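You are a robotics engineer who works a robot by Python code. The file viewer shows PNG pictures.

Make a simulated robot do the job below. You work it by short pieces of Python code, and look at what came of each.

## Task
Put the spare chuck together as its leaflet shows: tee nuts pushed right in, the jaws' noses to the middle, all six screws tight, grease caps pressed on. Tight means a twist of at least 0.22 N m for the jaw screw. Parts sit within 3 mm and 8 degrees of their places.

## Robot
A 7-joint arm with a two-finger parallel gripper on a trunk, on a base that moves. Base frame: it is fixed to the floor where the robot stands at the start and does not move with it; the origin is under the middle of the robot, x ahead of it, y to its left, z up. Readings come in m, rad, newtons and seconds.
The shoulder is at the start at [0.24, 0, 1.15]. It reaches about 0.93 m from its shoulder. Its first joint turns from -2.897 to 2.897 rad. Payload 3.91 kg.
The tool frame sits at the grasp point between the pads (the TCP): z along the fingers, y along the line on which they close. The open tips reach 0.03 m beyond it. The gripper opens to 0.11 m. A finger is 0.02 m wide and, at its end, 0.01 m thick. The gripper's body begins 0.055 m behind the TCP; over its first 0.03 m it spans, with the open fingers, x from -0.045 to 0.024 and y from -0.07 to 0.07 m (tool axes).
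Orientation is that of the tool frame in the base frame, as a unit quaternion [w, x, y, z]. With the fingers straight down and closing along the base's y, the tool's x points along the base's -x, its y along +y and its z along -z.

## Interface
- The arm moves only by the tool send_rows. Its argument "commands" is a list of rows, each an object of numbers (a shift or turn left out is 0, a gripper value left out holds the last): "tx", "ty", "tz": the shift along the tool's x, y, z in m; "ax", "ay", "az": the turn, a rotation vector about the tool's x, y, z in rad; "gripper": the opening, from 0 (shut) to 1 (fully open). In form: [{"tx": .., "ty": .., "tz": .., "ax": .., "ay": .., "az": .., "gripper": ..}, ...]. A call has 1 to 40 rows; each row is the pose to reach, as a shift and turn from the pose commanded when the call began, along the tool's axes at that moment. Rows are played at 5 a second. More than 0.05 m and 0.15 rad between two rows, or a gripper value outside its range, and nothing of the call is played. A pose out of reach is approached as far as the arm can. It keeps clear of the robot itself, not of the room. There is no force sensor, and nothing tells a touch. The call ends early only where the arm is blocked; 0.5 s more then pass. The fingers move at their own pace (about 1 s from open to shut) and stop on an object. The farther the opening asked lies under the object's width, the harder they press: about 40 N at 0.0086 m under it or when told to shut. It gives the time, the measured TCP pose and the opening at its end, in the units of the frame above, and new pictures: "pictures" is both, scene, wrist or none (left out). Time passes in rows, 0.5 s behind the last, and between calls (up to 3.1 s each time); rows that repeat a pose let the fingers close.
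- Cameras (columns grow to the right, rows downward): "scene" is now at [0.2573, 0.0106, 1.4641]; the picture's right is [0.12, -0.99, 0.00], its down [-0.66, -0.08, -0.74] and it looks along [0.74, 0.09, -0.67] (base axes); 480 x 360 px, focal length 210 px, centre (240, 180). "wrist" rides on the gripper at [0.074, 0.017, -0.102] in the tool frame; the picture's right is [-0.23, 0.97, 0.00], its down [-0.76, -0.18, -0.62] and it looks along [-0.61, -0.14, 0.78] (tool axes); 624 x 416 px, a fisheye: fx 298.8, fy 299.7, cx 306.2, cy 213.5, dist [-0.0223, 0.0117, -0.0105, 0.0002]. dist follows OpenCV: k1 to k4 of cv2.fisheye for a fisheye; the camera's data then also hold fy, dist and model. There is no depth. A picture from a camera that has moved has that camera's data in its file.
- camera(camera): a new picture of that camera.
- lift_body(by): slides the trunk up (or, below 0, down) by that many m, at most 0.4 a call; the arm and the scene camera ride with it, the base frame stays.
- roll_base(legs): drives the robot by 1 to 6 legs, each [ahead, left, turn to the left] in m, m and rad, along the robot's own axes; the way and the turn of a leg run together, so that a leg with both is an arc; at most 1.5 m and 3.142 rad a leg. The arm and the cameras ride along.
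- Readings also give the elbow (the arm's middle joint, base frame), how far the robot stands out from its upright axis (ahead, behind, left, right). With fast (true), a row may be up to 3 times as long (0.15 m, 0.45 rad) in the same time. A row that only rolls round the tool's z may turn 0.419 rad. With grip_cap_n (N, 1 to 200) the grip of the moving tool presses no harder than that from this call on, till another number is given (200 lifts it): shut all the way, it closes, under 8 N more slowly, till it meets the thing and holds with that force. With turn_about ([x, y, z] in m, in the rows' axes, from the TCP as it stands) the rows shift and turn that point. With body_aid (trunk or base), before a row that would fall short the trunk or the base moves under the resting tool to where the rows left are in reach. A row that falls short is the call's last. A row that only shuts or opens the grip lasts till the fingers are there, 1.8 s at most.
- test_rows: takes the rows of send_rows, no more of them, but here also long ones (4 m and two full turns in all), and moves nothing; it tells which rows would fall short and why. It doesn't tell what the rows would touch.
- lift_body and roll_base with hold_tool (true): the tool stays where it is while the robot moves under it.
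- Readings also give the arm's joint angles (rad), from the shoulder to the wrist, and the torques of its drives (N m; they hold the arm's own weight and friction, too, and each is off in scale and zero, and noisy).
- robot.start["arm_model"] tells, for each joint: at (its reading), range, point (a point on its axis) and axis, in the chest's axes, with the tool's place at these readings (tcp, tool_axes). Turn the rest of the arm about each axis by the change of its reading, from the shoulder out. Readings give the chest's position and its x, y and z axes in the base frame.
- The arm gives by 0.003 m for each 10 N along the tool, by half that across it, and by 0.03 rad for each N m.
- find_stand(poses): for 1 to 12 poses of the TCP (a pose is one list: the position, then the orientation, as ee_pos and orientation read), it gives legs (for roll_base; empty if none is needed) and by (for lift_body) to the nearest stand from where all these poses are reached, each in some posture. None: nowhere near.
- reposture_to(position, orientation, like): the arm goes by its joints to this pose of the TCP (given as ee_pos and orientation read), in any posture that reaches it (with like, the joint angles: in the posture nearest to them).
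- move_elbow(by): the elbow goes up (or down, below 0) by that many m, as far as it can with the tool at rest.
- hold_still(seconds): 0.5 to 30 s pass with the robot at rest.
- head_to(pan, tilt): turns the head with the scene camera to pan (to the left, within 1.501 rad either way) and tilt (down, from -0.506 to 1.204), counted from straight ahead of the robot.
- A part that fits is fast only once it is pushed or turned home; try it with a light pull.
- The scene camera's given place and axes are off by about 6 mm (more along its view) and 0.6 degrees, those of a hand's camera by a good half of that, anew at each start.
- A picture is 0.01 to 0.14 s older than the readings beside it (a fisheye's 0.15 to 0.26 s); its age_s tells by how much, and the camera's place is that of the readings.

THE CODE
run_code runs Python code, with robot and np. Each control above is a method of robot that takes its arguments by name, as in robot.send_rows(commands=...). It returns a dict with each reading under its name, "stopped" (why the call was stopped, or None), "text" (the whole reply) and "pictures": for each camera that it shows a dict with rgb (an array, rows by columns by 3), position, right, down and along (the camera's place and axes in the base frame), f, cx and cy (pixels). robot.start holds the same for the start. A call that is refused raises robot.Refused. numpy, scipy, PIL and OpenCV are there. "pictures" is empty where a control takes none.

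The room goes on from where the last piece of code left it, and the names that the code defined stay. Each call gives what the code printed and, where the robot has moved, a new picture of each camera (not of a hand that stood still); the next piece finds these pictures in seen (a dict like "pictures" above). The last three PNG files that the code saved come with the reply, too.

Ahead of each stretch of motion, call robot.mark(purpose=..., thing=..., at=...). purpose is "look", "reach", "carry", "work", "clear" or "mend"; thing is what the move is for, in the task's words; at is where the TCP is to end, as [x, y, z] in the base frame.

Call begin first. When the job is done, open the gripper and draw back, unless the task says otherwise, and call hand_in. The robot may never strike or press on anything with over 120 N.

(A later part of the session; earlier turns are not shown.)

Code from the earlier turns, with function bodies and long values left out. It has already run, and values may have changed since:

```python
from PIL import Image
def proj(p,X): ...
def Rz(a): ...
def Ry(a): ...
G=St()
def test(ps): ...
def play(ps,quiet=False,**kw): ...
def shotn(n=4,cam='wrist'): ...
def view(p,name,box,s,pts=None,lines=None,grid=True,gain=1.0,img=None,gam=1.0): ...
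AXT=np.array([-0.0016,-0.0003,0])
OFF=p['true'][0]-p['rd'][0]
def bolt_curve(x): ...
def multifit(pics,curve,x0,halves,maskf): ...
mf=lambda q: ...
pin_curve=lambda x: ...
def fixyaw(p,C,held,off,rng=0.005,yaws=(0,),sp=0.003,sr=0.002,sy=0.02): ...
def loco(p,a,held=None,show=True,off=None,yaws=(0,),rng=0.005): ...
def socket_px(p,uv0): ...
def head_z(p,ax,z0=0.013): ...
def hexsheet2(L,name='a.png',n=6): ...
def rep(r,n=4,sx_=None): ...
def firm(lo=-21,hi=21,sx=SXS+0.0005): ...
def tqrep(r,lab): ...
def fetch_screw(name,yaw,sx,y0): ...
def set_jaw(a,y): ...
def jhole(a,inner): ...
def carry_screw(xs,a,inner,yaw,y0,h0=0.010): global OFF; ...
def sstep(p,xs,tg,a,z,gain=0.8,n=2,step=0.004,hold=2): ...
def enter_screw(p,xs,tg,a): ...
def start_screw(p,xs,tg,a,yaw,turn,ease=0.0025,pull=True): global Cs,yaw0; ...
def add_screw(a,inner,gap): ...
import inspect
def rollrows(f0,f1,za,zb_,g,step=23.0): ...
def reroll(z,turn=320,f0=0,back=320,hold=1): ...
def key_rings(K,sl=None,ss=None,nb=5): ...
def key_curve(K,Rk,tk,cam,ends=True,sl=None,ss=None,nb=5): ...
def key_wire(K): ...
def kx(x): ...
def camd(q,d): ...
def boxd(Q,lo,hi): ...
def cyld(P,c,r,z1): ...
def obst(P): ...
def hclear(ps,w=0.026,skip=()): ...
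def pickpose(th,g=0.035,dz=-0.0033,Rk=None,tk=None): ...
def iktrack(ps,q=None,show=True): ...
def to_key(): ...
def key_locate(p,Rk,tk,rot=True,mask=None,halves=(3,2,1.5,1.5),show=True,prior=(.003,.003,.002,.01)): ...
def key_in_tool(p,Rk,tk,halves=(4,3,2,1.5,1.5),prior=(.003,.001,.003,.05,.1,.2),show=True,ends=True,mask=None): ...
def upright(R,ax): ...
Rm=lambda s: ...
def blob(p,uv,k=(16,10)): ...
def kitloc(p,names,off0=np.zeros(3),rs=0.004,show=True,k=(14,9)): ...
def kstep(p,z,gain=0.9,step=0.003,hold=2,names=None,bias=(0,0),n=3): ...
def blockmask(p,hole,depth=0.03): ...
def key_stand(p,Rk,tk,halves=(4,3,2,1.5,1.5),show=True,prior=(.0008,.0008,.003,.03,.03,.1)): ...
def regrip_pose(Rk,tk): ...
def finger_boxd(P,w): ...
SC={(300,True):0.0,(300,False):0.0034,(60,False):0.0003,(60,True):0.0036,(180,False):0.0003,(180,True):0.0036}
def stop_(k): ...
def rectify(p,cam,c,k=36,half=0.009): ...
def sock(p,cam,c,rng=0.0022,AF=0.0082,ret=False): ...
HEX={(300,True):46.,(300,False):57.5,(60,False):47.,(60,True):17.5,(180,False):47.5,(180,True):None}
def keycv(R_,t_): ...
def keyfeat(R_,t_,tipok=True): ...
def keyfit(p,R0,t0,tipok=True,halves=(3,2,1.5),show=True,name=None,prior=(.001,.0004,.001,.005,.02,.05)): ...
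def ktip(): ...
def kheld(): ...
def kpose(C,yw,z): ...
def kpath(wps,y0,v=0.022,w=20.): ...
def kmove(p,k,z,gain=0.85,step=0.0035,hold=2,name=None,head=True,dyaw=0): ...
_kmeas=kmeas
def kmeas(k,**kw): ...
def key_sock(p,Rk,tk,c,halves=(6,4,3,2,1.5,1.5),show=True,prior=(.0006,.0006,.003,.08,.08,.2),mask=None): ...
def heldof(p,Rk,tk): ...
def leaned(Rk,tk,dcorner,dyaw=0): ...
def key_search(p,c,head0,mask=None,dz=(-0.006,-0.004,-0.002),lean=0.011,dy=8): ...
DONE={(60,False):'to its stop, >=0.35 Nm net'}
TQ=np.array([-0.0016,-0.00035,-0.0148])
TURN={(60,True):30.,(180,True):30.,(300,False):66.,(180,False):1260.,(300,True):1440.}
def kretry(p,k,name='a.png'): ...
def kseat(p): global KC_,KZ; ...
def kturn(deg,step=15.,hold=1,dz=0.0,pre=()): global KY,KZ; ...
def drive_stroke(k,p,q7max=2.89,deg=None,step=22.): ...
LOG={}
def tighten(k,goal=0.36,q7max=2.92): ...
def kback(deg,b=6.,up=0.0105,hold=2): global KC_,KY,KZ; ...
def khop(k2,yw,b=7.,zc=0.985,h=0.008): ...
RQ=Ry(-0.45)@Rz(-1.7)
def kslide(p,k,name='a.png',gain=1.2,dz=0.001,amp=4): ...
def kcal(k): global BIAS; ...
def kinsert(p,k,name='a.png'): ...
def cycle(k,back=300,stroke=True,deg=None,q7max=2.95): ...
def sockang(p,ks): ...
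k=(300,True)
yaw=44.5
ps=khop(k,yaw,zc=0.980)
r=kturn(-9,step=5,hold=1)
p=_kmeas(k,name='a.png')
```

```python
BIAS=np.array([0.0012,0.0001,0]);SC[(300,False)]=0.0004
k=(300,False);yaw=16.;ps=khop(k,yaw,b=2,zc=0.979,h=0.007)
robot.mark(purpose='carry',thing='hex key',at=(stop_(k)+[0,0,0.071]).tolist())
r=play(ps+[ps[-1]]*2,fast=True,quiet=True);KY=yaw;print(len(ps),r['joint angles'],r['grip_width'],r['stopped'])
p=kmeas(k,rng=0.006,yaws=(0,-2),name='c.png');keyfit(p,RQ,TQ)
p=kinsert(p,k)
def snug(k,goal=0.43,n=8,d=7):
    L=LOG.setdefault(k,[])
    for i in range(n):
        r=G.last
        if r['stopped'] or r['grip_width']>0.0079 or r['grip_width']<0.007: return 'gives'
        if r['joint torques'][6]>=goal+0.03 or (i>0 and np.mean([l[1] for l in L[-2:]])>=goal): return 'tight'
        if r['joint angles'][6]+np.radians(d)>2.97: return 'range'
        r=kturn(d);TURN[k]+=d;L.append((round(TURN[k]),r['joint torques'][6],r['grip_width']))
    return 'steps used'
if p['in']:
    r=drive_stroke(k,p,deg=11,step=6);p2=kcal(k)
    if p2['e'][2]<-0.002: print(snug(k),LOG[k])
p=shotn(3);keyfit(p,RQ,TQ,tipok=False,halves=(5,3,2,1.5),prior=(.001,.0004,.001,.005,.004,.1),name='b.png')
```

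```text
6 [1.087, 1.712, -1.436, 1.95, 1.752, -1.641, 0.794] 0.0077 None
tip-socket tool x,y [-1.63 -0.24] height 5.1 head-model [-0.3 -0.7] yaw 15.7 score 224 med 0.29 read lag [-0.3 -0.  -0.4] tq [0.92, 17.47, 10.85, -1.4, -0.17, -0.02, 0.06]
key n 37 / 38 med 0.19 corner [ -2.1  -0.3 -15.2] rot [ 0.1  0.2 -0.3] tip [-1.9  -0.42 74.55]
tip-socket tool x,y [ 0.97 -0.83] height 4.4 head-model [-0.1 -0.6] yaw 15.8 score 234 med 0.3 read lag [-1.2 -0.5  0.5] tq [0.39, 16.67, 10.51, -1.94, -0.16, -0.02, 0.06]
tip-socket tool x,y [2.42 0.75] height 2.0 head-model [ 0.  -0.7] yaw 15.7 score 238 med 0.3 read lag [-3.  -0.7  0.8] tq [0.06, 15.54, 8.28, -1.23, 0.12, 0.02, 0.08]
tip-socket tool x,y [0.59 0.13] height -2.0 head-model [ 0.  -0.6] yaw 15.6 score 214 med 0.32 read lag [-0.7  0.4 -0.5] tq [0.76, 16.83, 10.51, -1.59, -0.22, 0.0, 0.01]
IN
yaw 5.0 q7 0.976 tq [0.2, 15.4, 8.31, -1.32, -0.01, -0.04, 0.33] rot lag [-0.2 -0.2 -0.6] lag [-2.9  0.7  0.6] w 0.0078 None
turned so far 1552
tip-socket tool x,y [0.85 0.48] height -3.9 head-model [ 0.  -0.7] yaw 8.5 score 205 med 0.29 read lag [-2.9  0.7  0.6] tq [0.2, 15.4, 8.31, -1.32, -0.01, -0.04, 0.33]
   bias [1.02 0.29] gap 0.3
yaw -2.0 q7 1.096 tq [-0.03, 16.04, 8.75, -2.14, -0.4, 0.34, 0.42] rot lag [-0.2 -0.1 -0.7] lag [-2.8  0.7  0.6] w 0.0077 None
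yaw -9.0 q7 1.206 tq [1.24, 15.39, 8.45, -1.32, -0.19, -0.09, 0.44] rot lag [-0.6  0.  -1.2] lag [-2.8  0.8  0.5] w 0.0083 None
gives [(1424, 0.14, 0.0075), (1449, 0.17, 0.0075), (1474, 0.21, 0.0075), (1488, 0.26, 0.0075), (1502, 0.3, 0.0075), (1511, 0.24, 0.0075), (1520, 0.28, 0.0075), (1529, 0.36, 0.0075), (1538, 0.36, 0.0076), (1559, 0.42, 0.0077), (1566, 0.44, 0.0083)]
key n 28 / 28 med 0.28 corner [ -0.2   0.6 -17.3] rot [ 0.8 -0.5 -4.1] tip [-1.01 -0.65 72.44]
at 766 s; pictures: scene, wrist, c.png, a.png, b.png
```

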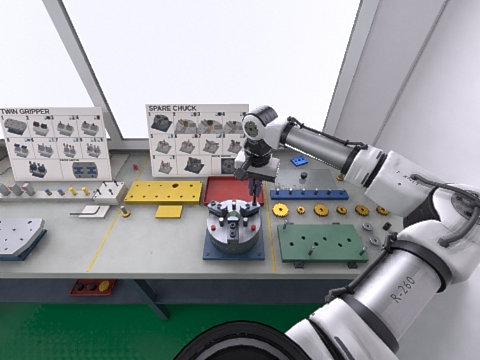

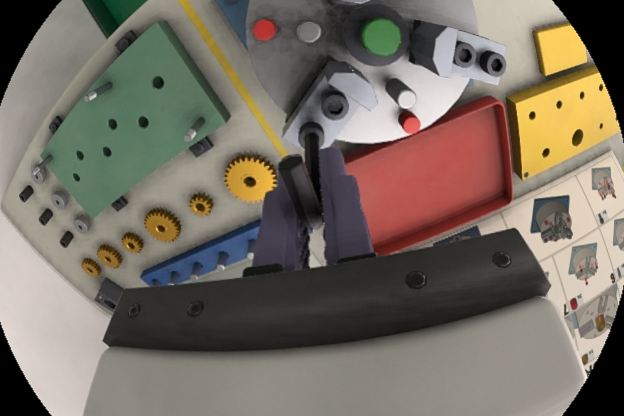

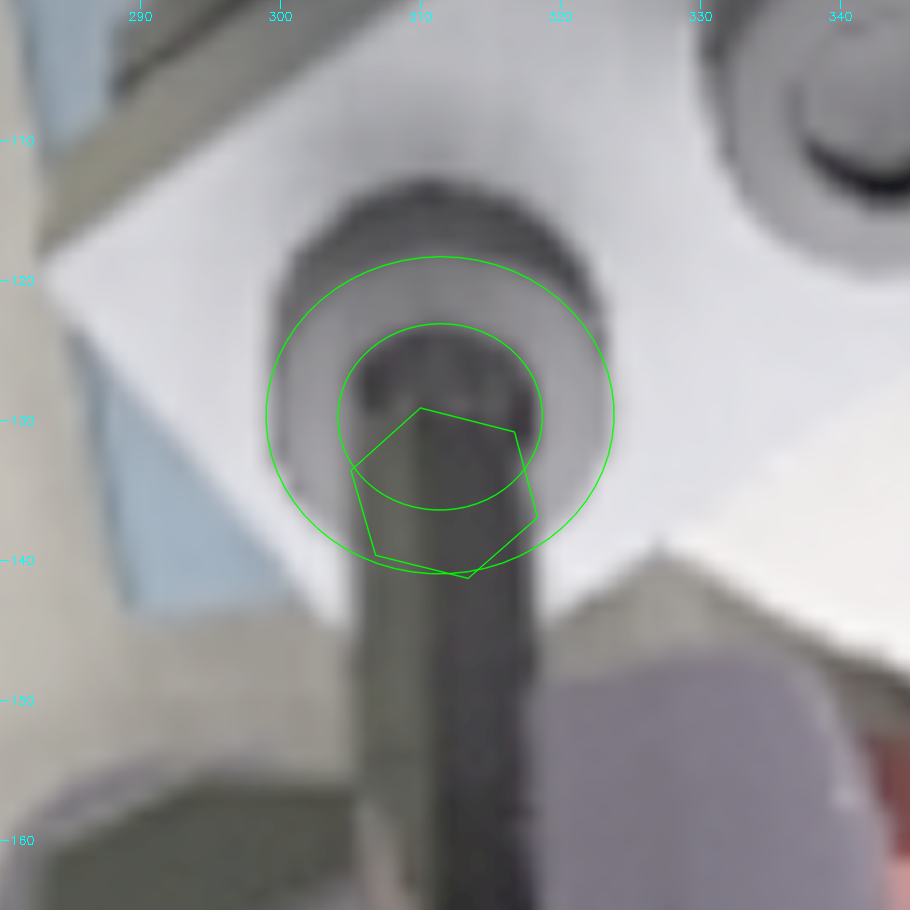

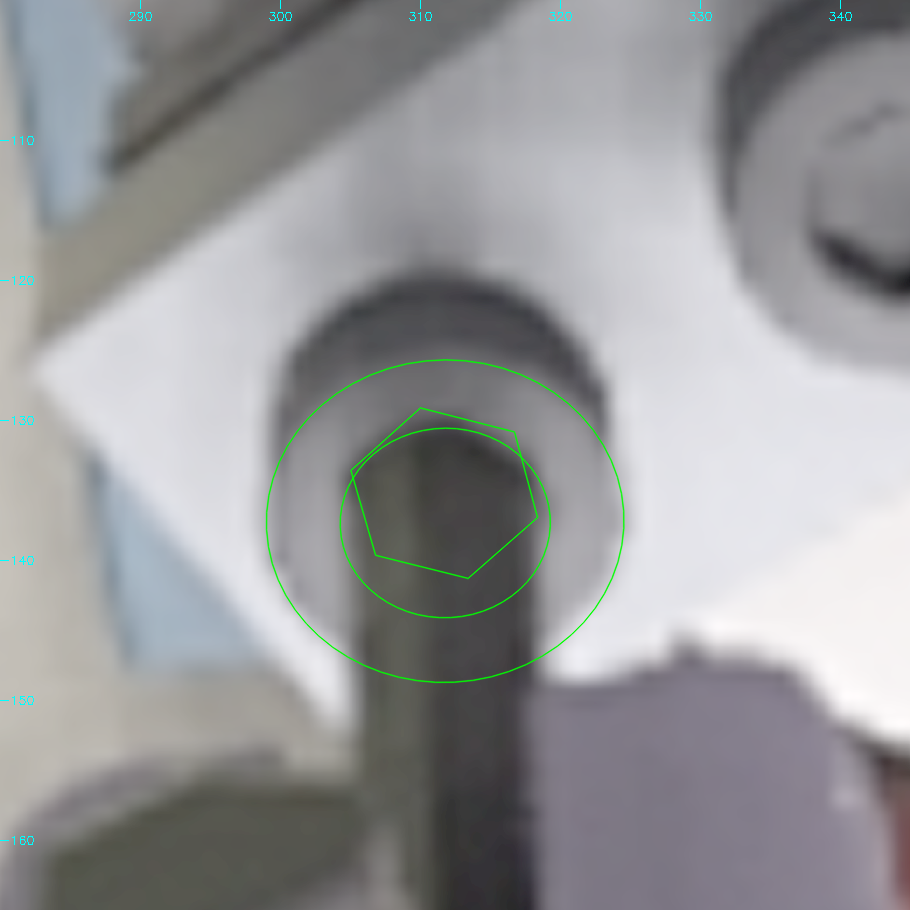

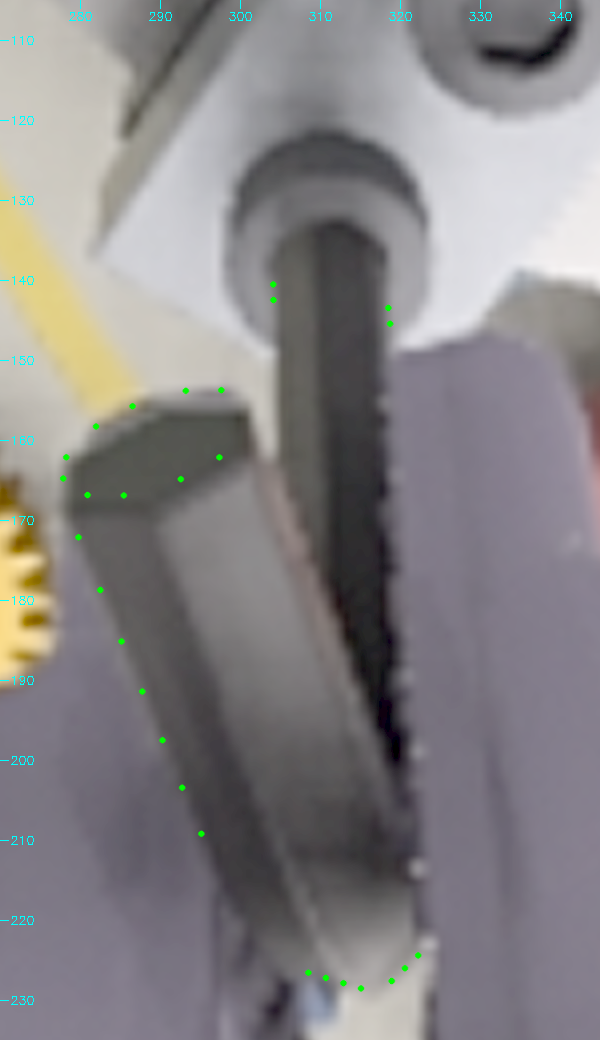

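```python
DONE[k]='0.39 net'
BIAS=np.array([0.00105,0.0001,0]);RQ=Ry(-0.45)@Rz(-0.5)
k=(180,True);yaw=225.;ps=khop(k,yaw,b=10)
print([round(min(d.min() for d in obst((q_+R_@ktip())[None]).values())*1e3) for q_,R_,_ in ps]);o=iktrack(ps);r=test(ps);assert 'every row' in r['text']
robot.mark(purpose='carry',thing='hex key',at=(stop_(k)+[0,0,0.071]).tolist())
r=play(ps+[ps[-1]]*2,fast=True,quiet=True);KY=yaw;print(len(ps),r['joint angles'],r['grip_width'],r['stopped'])
p=kmeas(k,rng=0.006,yaws=(0,-2),name='c.png');keyfit(p,RQ,TQ)
p=kinsert(p,k)
if p['in']: r=drive_stroke(k,p,q7max=2.95);p=kcal(k)
```

```text
[-6, -2, 5, 14, 17, 17, 12, 12, 15, 13, 12, 12, 12, 10]
q end [ 1.02  1.49 -1.25  2.23  1.71 -1.87 -2.51] min [ 1.02  1.49 -1.46  1.95  1.71 -1.87 -2.51] max [ 1.09  1.73 -1.25  2.23  1.77 -1.61  1.05] elbow [ 0.421 -0.366  1.145]
every row is in reach
14 [1.058, 1.641, -1.325, 2.238, 1.778, -1.721, -2.529] 0.0078 None
tip-socket tool x,y [-0.47  0.19] height 6.1 head-model [0.1 1. ] yaw -135.5 score 200 med 0.3 read lag [-1.4  0.8 -1.3] tq [0.53, 14.89, 9.35, -1.75, -0.27, 0.14, 0.07]
key n 38 / 38 med 0.21 corner [ -1.2   0.  -15.7] rot [ 0.4  0.4 -1.2] tip [-0.6  -0.58 74.05]
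tip-socket tool x,y [1.1  0.95] height 1.8 head-model [0.2 0.9] yaw -135.5 score 207 med 0.31 read lag [-1.1 -0.   2. ] tq [0.6, 14.34, 8.65, -1.36, -0.34, 0.04, 0.06]
tip-socket tool x,y [1.93 0.4 ] height 1.6 head-model [-0.2  0.8] yaw -137.1 score 199 med 0.31 read lag [-1.5  0.1  1.1] tq [0.32, 14.34, 8.63, -1.37, -0.24, -0.07, 0.03]
tip-socket tool x,y [1.97 0.57] height 1.7 head-model [-0.4  0.7] yaw -136.7 score 201 med 0.32 read lag [-0.2  0.6  2.9] tq [0.66, 12.94, 6.59, -0.25, 0.24, -0.09, 0.0]
fix: good 141 med 0.43 true-cmd [2.  0.6 1.7] true-read [2.2 0.3 0.2] rot [-0.11 -0.13 -2.38] z 1.0457
tip-socket tool x,y [0.52 0.09] height 1.8 head-model [-0.7  0.5] yaw -137.3 score 141 med 0.43 read lag [-0.9  0.9  2.7] tq [1.22, 13.3, 6.82, -1.47, -0.07, -0.56, 0.03]
fix: good 123 med 0.47 true-cmd [ 1.9 -0.   1.4] true-read [ 3.5 -0.2  0.1] rot [-0.01 -0.08 -2.33] z 1.0456
tip-socket tool x,y [0.81 0.14] height 1.8 head-model [-0.7  0. ] yaw -137.5 score 123 med 0.47 read lag [-0.2  0.1  2.7] tq [-0.11, 13.0, 7.38, -1.34, -0.09, 0.4, 0.06]
NOT IN
at 775 s; pictures: scene, wrist, c.png, a.png
```

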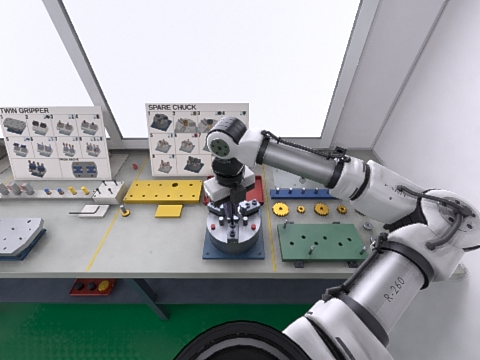

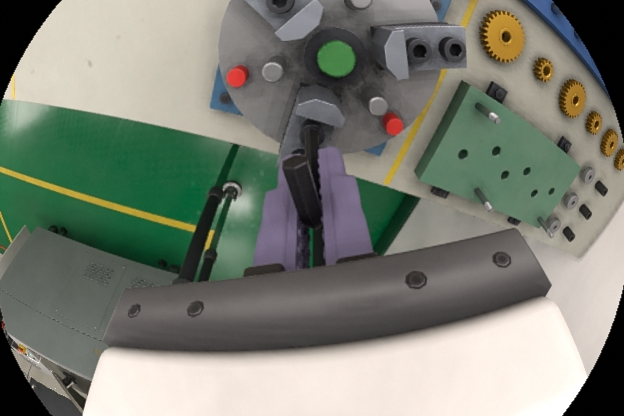

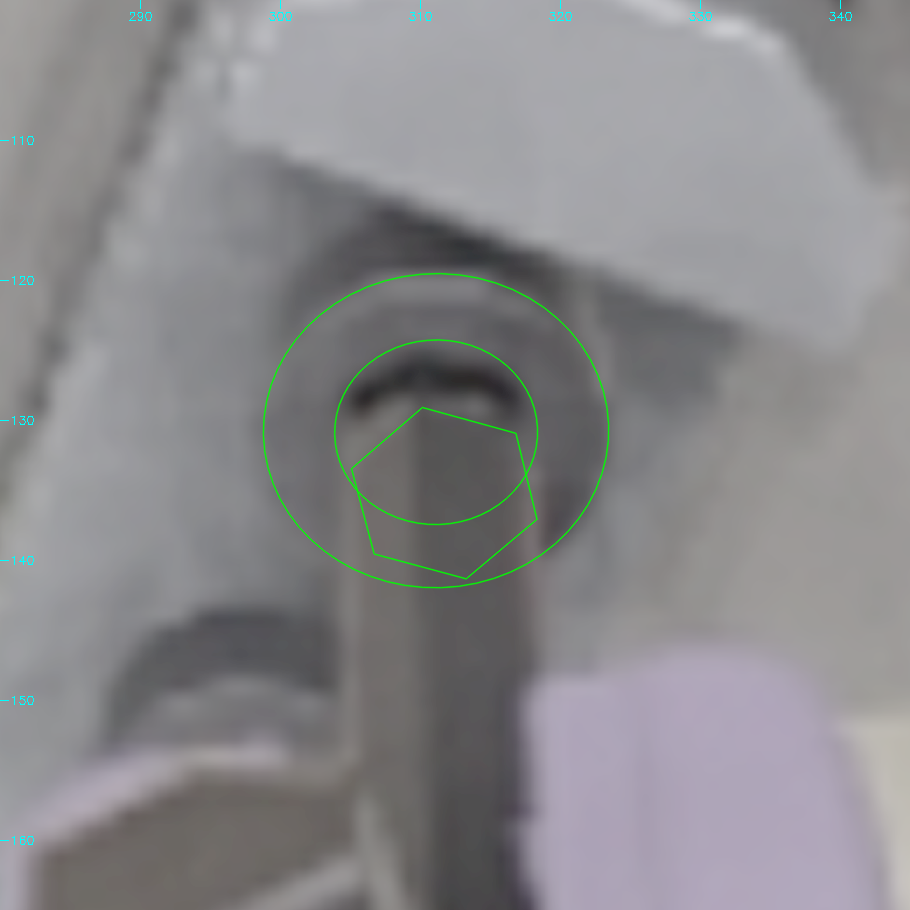

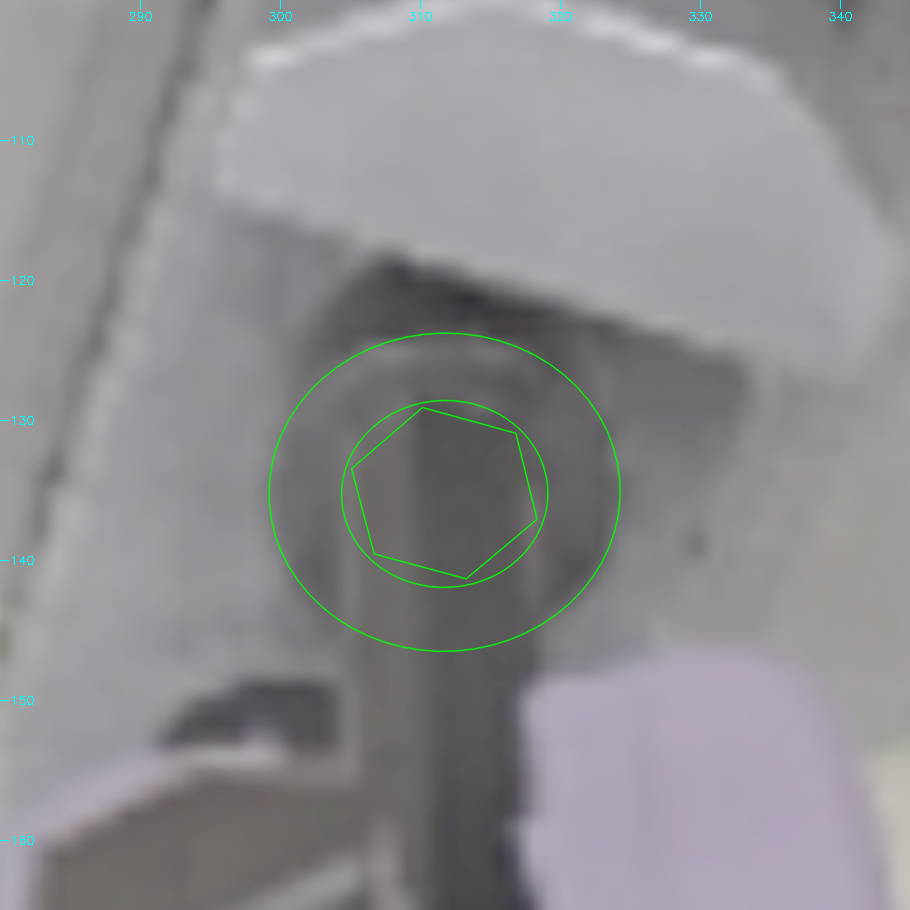

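```python
p=kmeas(k,off=OFF,n=10,yaws=(0,-2))
keyfit(p,RQ,TQ)
im=view(p,None,(285,112,340,165),11,gam=1.0,gain=1.0,grid=True,img=np.clip((p['rgb'].astype(float)-15)*3.0,0,255).astype(np.uint8))
ph=[q for q in G.pics if 'em' in q][-7]
im2=view(ph,None,(285,112,340,165),11,img=np.clip((ph['rgb'].astype(float)-15)*3.0,0,255).astype(np.uint8))
Image.fromarray(np.hstack([im,im2])).save('a.png');print(ph['id'],ph['em']*1e3,ph['hd']*1e3,p['em']*1e3,p['hd']*1e3)
```

```text
tip-socket tool x,y [0.75 0.13] height 1.5 head-model [-0.2  1. ] yaw -138.8 score 211 med 0.29 read lag [-0.2  0.1  2.7] tq [-0.11, 13.0, 7.38, -1.34, -0.09, 0.4, 0.06]
key n 36 / 38 med 0.26 corner [ -2.   -0.5 -14.5] rot [-0.4 -0.1 -0.5] tip [-2.21  0.03 75.31]
373 [-0.0965  0.5315  6.1233] [0.1178 0.9854] [0.4668 1.4425 1.5019] [-0.1805  1.0471]
at 775 s; pictures: a.png
```

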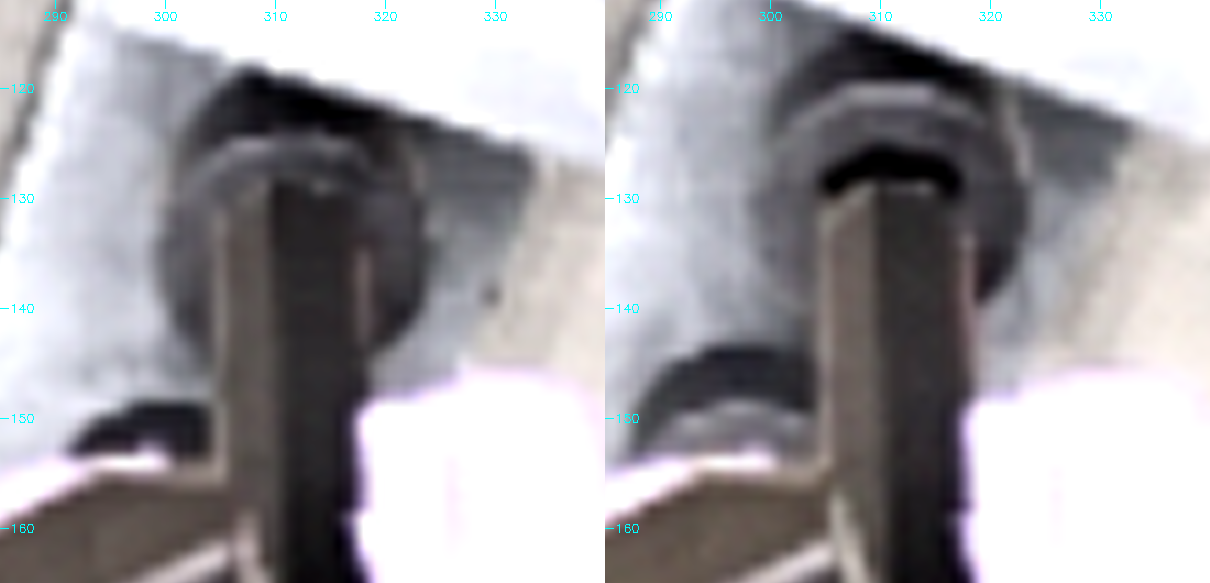

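```python
RQ=Ry(0.3)@Rz(-0.8);print(ktip())
robot.mark(purpose='mend',thing='hex key',at=G.p.tolist())
def kretry(p,k,e,am=3.,name='a.png'):
    lag=max(0.0,G.last['ee_pos'][2]-G.p[2]);q=G.p+[0,0,lag+0.0003];R_=G.R.copy();d=np.r_[-e[:2],0]
    play([(q+d*0.5,R_,0.0),(q+d-[0,0,0.0006],Rz(am)@R_,0.0),(q+d-[0,0,0.0016],Rz(-am)@R_,0.0),(q+d-[0,0,0.0026],R_,0.0),(q+d-[0,0,0.0026],R_,0.0),(q+d-[0,0,0.0026],R_,0.0)],quiet=True)
    return kmeas(k,off=OFF,name=name,rng=0.003,n=5,yaws=(0,-2))
p=kretry(p,k,G.R@np.array([0.0012,0,0]))
view(p,'b.png',(285,112,340,165),11,img=np.clip((p['rgb'].astype(float)-15)*3.0,0,255).astype(np.uint8))
```

```text
[-0.0011 -0.0003  0.075 ]
tip-socket tool x,y [ 1.46 -0.58] height 1.5 head-model [-0.3  0.7] yaw -135.3 score 189 med 0.34 read lag [-2.2  0.6  2. ] tq [0.73, 13.89, 7.81, -1.12, -0.18, -0.07, 0.02]
at 777 s; pictures: scene, wrist, a.png, b.png
```

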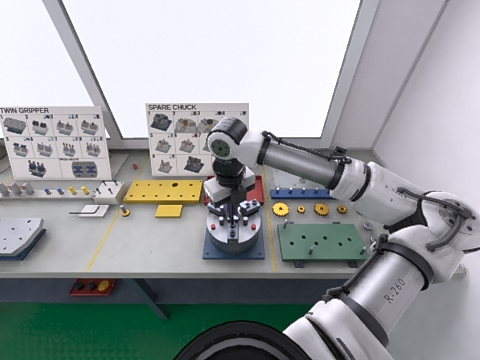

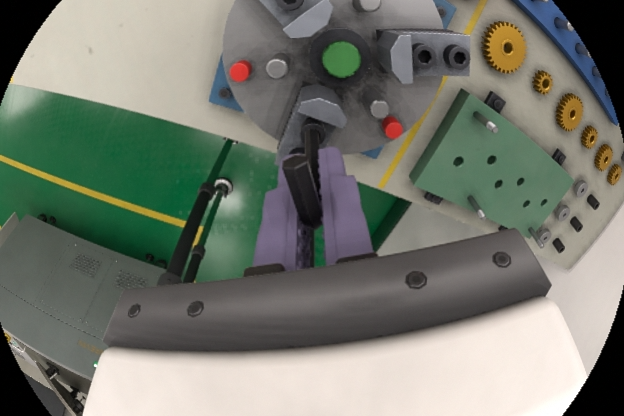

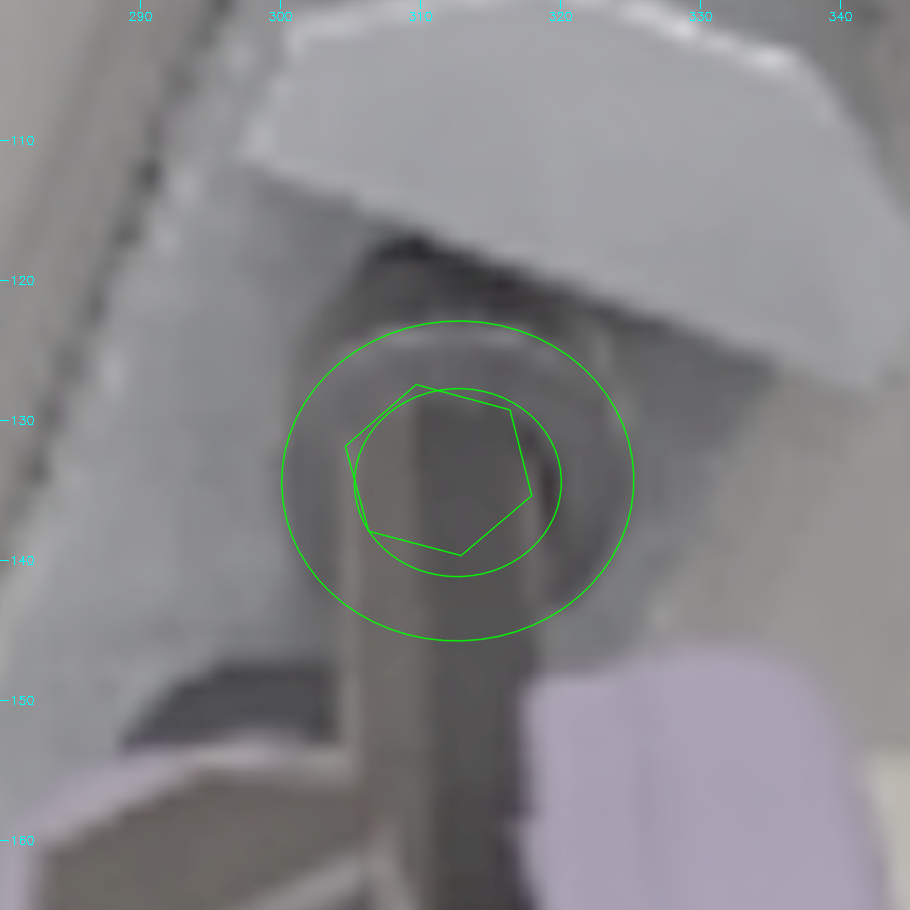

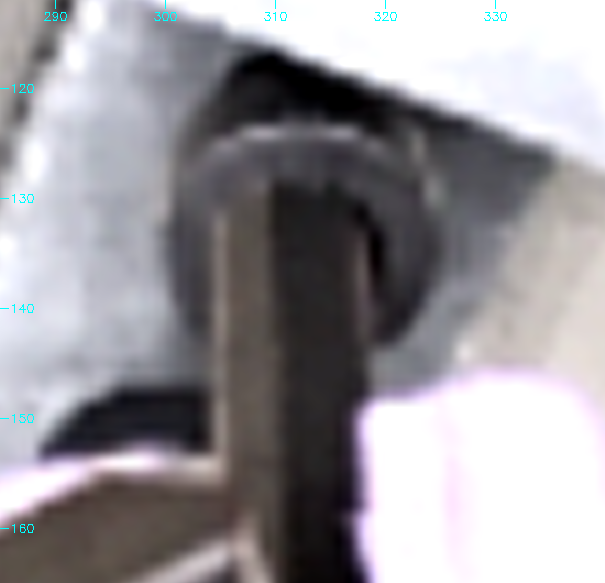

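```python
def kcircle(p,k,e,am=3.,rad=0.0006,name='a.png'):
    lag=max(0.0,G.last['ee_pos'][2]-G.p[2]);q=G.p+[0,0,lag-0.0003];R_=G.R.copy();d=np.r_[-e[:2],0];u=d/np.linalg.norm(d);v=np.cross([0,0,1],u)
    ps=[(q+d+rad*(u*np.cos(t)+v*np.sin(t))-[0,0,0.0005*i],Rz(am*(-1)**i)@R_,0.0) for i,t in enumerate(np.radians([0,90,180,270]))]+[(q+d-[0,0,0.0022],R_,0.0)]*3
    play(ps,quiet=True);return kmeas(k,off=OFF,name=name,rng=0.003,n=5,yaws=(0,-2))
p=kcircle(p,k,G.R@np.array([0.0006,-0.0008,0]))
view(p,'b.png',(285,112,340,165),11,img=np.clip((p['rgb'].astype(float)-15)*3.0,0,255).astype(np.uint8))
```

```text
tip-socket tool x,y [ 0.71 -0.01] height 1.1 head-model [-0.4  1. ] yaw -135.6 score 205 med 0.3 read lag [-1.2  1.5  2.7] tq [0.53, 14.14, 8.45, -1.41, -0.28, 0.01, 0.03]
at 778 s; pictures: scene, wrist, a.png, b.png
```

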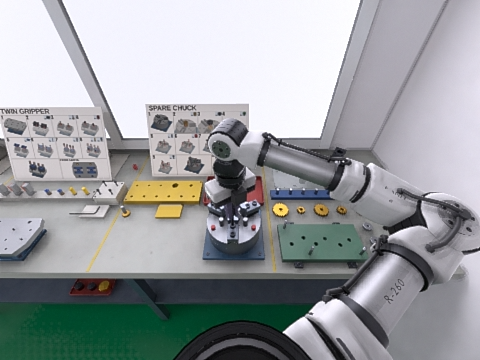

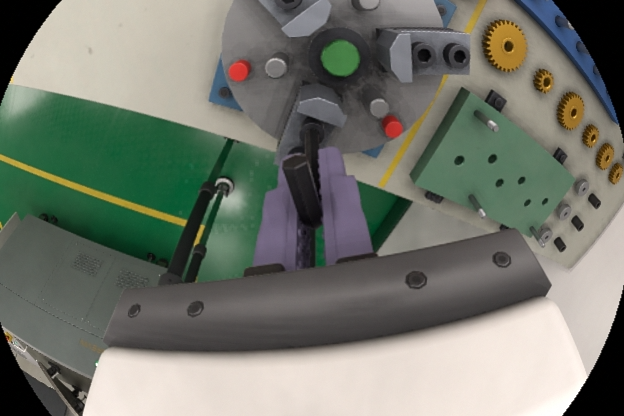

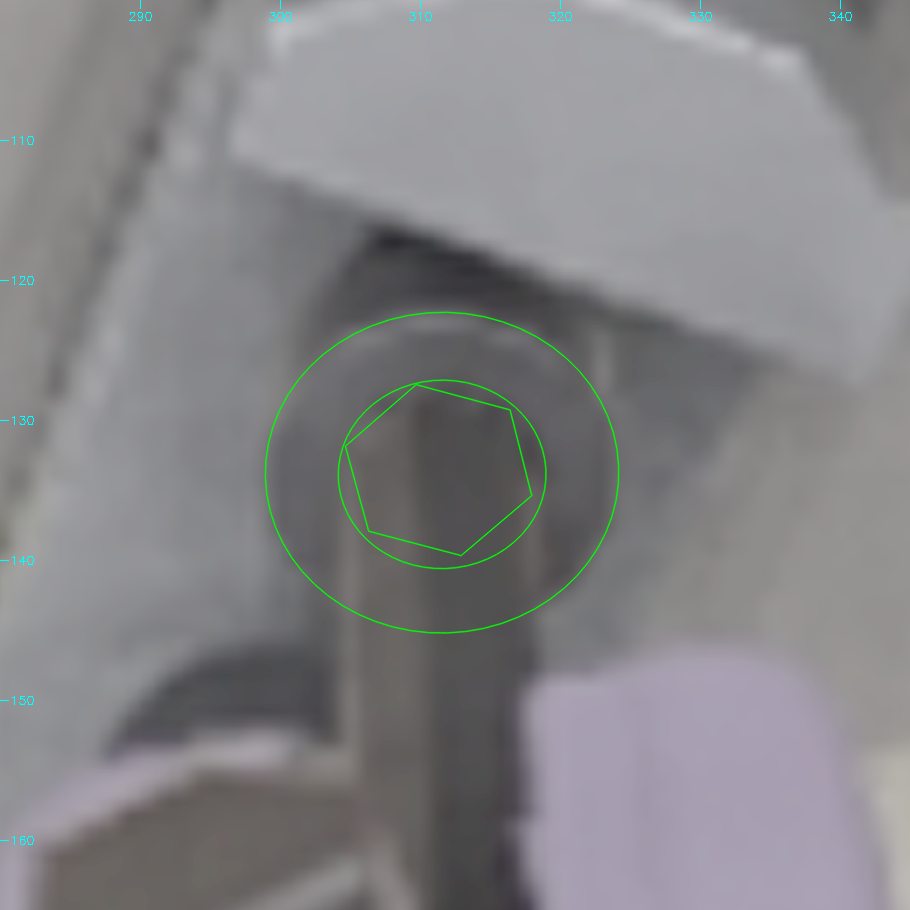

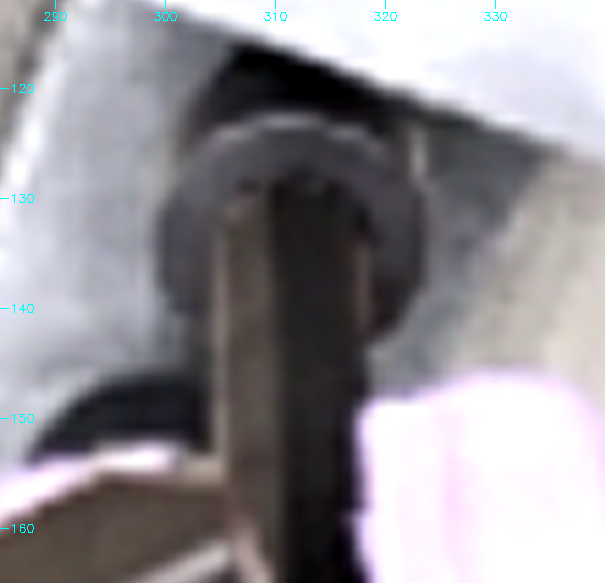

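```python
KC_=(G.p+G.R@((ktip()-AXT)*[1,1,0]))[:2];KZ=G.p[2]-ktip()[2]
r=kturn(14,step=5,dz=-0.0008,hold=2)
p=kmeas(k,off=OFF,name='a.png',rng=0.003,n=5,yaws=(0,2))
view(p,'b.png',(285,112,340,165),11,img=np.clip((p['rgb'].astype(float)-15)*3.0,0,255).astype(np.uint8))
```

```text
yaw 211.0 q7 -2.288 tq [0.81, 14.52, 9.76, -1.58, -0.19, 0.23, 0.06] rot lag [-0.1 -0.   0. ] lag [ 0.1  1.2 -0.4] w 0.0078 None
tip-socket tool x,y [1.13 0.12] height -2.5 head-model [-0.6  1.3] yaw -149.2 score 193 med 0.31 read lag [ 0.1  1.2 -0.4] tq [0.81, 14.52, 9.76, -1.58, -0.19, 0.23, 0.06]
at 779 s; pictures: scene, wrist, a.png, b.png
```

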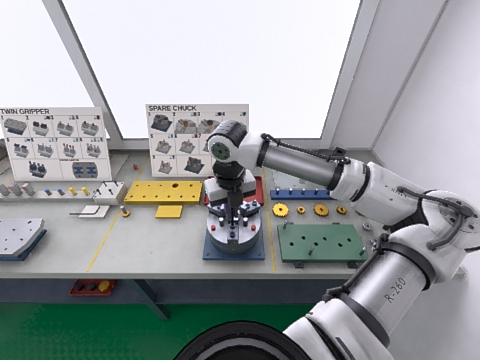

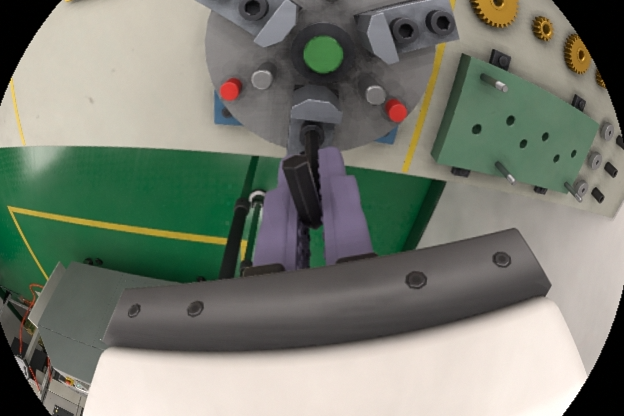

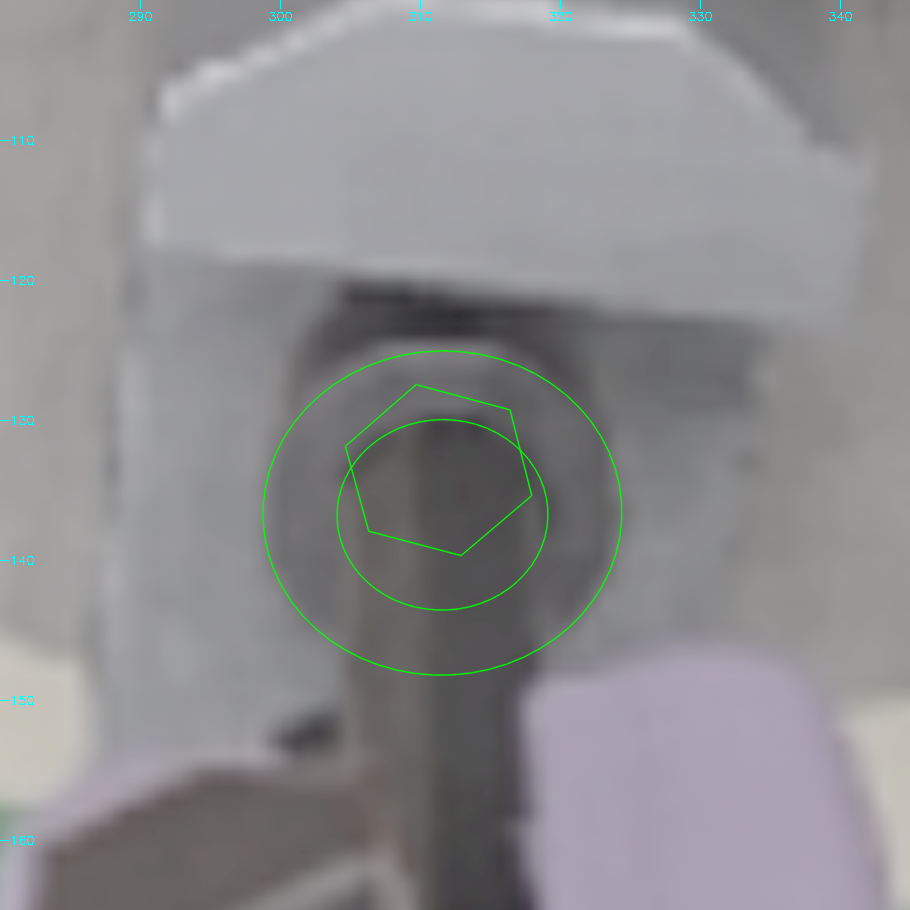

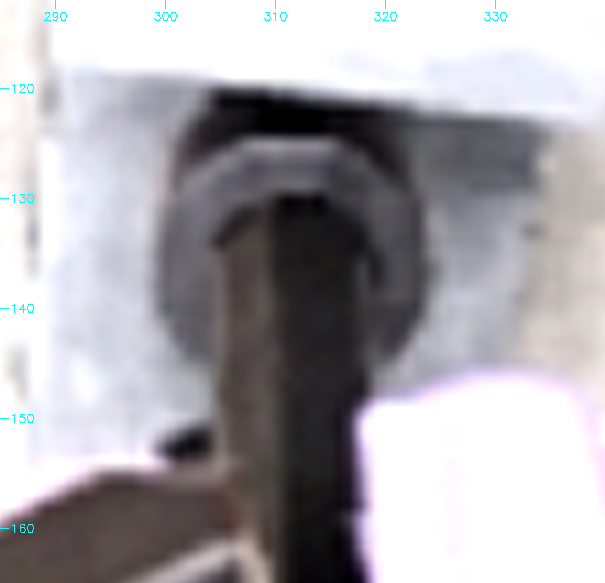

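```python
src=inspect.getsource(_kmeas).replace('def kmeas','def _kmeas').replace("np.zeros(2),halves=(2.5,1.5,1.5),mask=m,prior=[.001,.001]","HD.get(k,np.zeros(2)),halves=(1.5,1.5),mask=m,prior=[.0003,.0003] if k in HD else [.001,.001]")
HD={(180,True):np.array([-0.0003,0.001])};exec(src)
def kinsert(p,k,name='a.png'):
    global KY
    if np.hypot(*p['e'][:2])>0.0016 or p['e'][2]>0.0085: p=kmove(p,k,0.004)
    p=kmove(p,k,-0.0002,gain=0.9,step=0.003,name=name)
    for i in range(4):
        if p['e'][2]<0.0005: break
        if np.hypot(*p['e'][:2])<0.0005:
            q=G.p.copy();R_=G.R.copy();play([(q-[0,0,0.0003*j],Rz(a_)@R_,0.0) for j,a_ in enumerate((4,-2,-7,-7))]+[(q-[0,0,0.0009],Rz(-7)@R_,0.0)],quiet=True);KY-=7
            p=kmeas(k,off=OFF,name=name,rng=0.003,yaws=(0,2))
        else: p=kcircle(p,k,p['e'],name=name)
    p['in']=p['e'][2]<0.0005;print('IN' if p['in'] else 'NOT IN');return p
def cycle(k,back=300,stroke=True,deg=None,q7max=2.95):
    r=kback(back,up=0.0092);assert not r['stopped'] and 0.007<r['grip_width']<0.0081
    p=kmeas(k,yaws=(0,-2));p=kinsert(p,k)
    if p['in'] and stroke:
        r=drive_stroke(k,p,deg=deg,q7max=q7max);p2=kcal(k);p['in']=p2['e'][2]<-0.002
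    return p
TURN[k]+=6
r=drive_stroke(k,p,q7max=2.95);p=kcal(k)
if p['e'][2]<-0.002 and r['grip_width']<0.0081 and r['joint torques'][6]<0.17: p=cycle(k)
```

```text
yaw -89.1 q7 2.876 tq [1.21, 13.55, 8.21, -2.71, -0.36, -0.34, 0.07] rot lag [-0.   0.2  0.4] lag [-1.   0.6 -0.5] w 0.0078 None
turned so far 330
tip-socket tool x,y [ 0.82 -0.16] height -4.7 head-model [-0.3  0.6] yaw -89.5 score 227 med 0.31 read lag [-1.   0.6 -0.5] tq [1.21, 13.55, 8.21, -2.71, -0.36, -0.34, 0.07]
   bias [ 0.94 -0.03] gap 4.2
tip-socket tool x,y [ 0.76 -0.43] height 4.7 head-model [0.2 0.3] yaw -144.1 score 208 med 0.29 read lag [0.5 0.3 0.3] tq [0.41, 14.88, 9.15, -1.9, -0.26, -0.04, 0.08]
tip-socket tool x,y [1.08 0.17] height 0.3 head-model [-0.2  0.6] yaw -143.7 score 205 med 0.3 read lag [-1.6  0.7 -0.1] tq [1.01, 15.28, 9.8, -1.47, -0.25, 0.07, 0.06]
IN
yaw -88.8 q7 2.869 tq [0.84, 13.43, 6.47, -2.45, -0.18, -0.56, 0.08] rot lag [-0.2  0.1  0. ] lag [-2.4  1.8  2.7] w 0.0078 None
turned so far 630
tip-socket tool x,y [0.86 0.02] height -4.3 head-model [-0.2  0.7] yaw -82.2 score 215 med 0.3 read lag [-2.4  1.8  2.7] tq [0.84, 13.43, 6.47, -2.45, -0.18, -0.56, 0.08]
   bias [ 0.9 -0. ] gap 2.6
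at 791 s; pictures: scene, wrist, a.png
```

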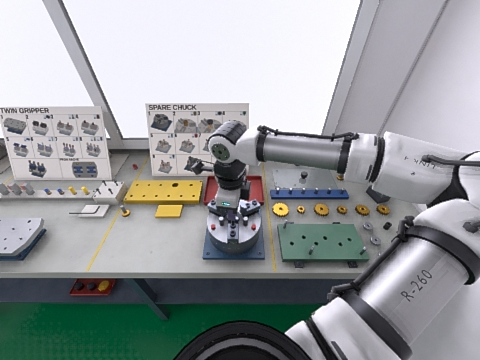

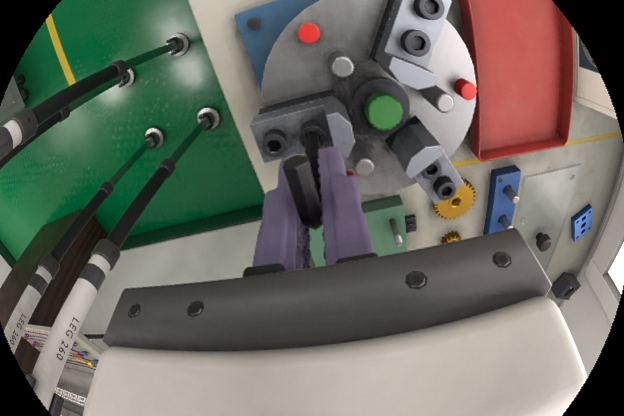

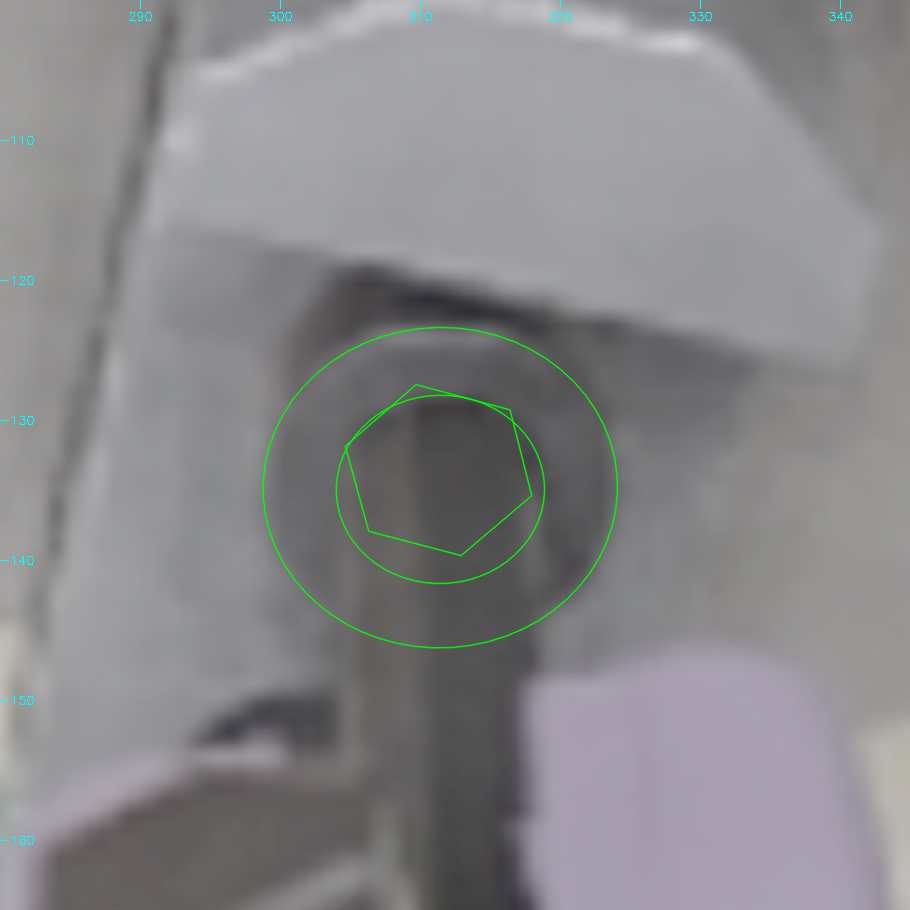

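```python
for i in range(2):
    p=cycle(k)
    if not p['in'] or G.last['grip_width']>0.0081 or G.last['joint torques'][6]>0.17: break
```

```text
tip-socket tool x,y [ 1.24 -0.13] height 5.5 head-model [0.1 0.3] yaw -144.6 score 210 med 0.28 read lag [-0.3  0.5 -1.5] tq [0.25, 14.6, 9.5, -1.82, -0.3, -0.02, 0.07]
tip-socket tool x,y [0.93 1.48] height -0.9 head-model [-0.4  1. ] yaw -143.2 score 205 med 0.28 read lag [-1.1 -0.4 -1.2] tq [1.17, 14.6, 9.39, -1.79, -0.45, -0.18, 0.08]
IN
yaw -89.4 q7 2.89 tq [1.87, 14.44, 8.07, -2.42, -0.49, -0.57, 0.05] rot lag [-0.2  0.2  0.5] lag [-1.2  1.1  1.7] w 0.0078 None
turned so far 930
tip-socket tool x,y [-0.36  0.34] height -3.8 head-model [-0.5  1. ] yaw -86.1 score 220 med 0.31 read lag [-1.2  1.1  1.7] tq [1.87, 14.44, 8.07, -2.42, -0.49, -0.57, 0.05]
   bias [ 0.9 -0. ] gap 1.3
tip-socket tool x,y [ 0.66 -0.48] height 6.7 head-model [0.2 0.2] yaw -144.0 score 204 med 0.3 read lag [-1.3  0.5  0.5] tq [0.66, 14.83, 9.9, -2.01, -0.12, -0.09, 0.01]
tip-socket tool x,y [-0.07  0.49] height 2.4 head-model [0.4 0.5] yaw -143.9 score 213 med 0.29 read lag [-1.6  0.5  2.9] tq [0.28, 13.78, 7.22, -1.67, -0.16, 0.04, 0.02]
tip-socket tool x,y [1.89 0.3 ] height -0.9 head-model [-0.2 -0.2] yaw -144.1 score 208 med 0.3 read lag [-0.6 -0.6 -0.2] tq [0.43, 15.26, 10.12, -2.96, -0.94, 0.14, 0.03]
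IN
yaw -89.6 q7 2.89 tq [1.18, 13.59, 7.48, -2.34, -0.34, 0.04, 0.07] rot lag [-0.1  0.2  0.5] lag [-2.3  0.2  2.2] w 0.0078 None
turned so far 1231
tip-socket tool x,y [1.37 0.15] height -3.9 head-model [-0.3  0.4] yaw -87.1 score 212 med 0.3 read lag [-2.3  0.2  2.2] tq [1.18, 13.59, 7.48, -2.34, -0.34, 0.04, 0.07]
   bias [1.13 0.07] gap -0.0
at 810 s; pictures: scene, wrist, a.png
```

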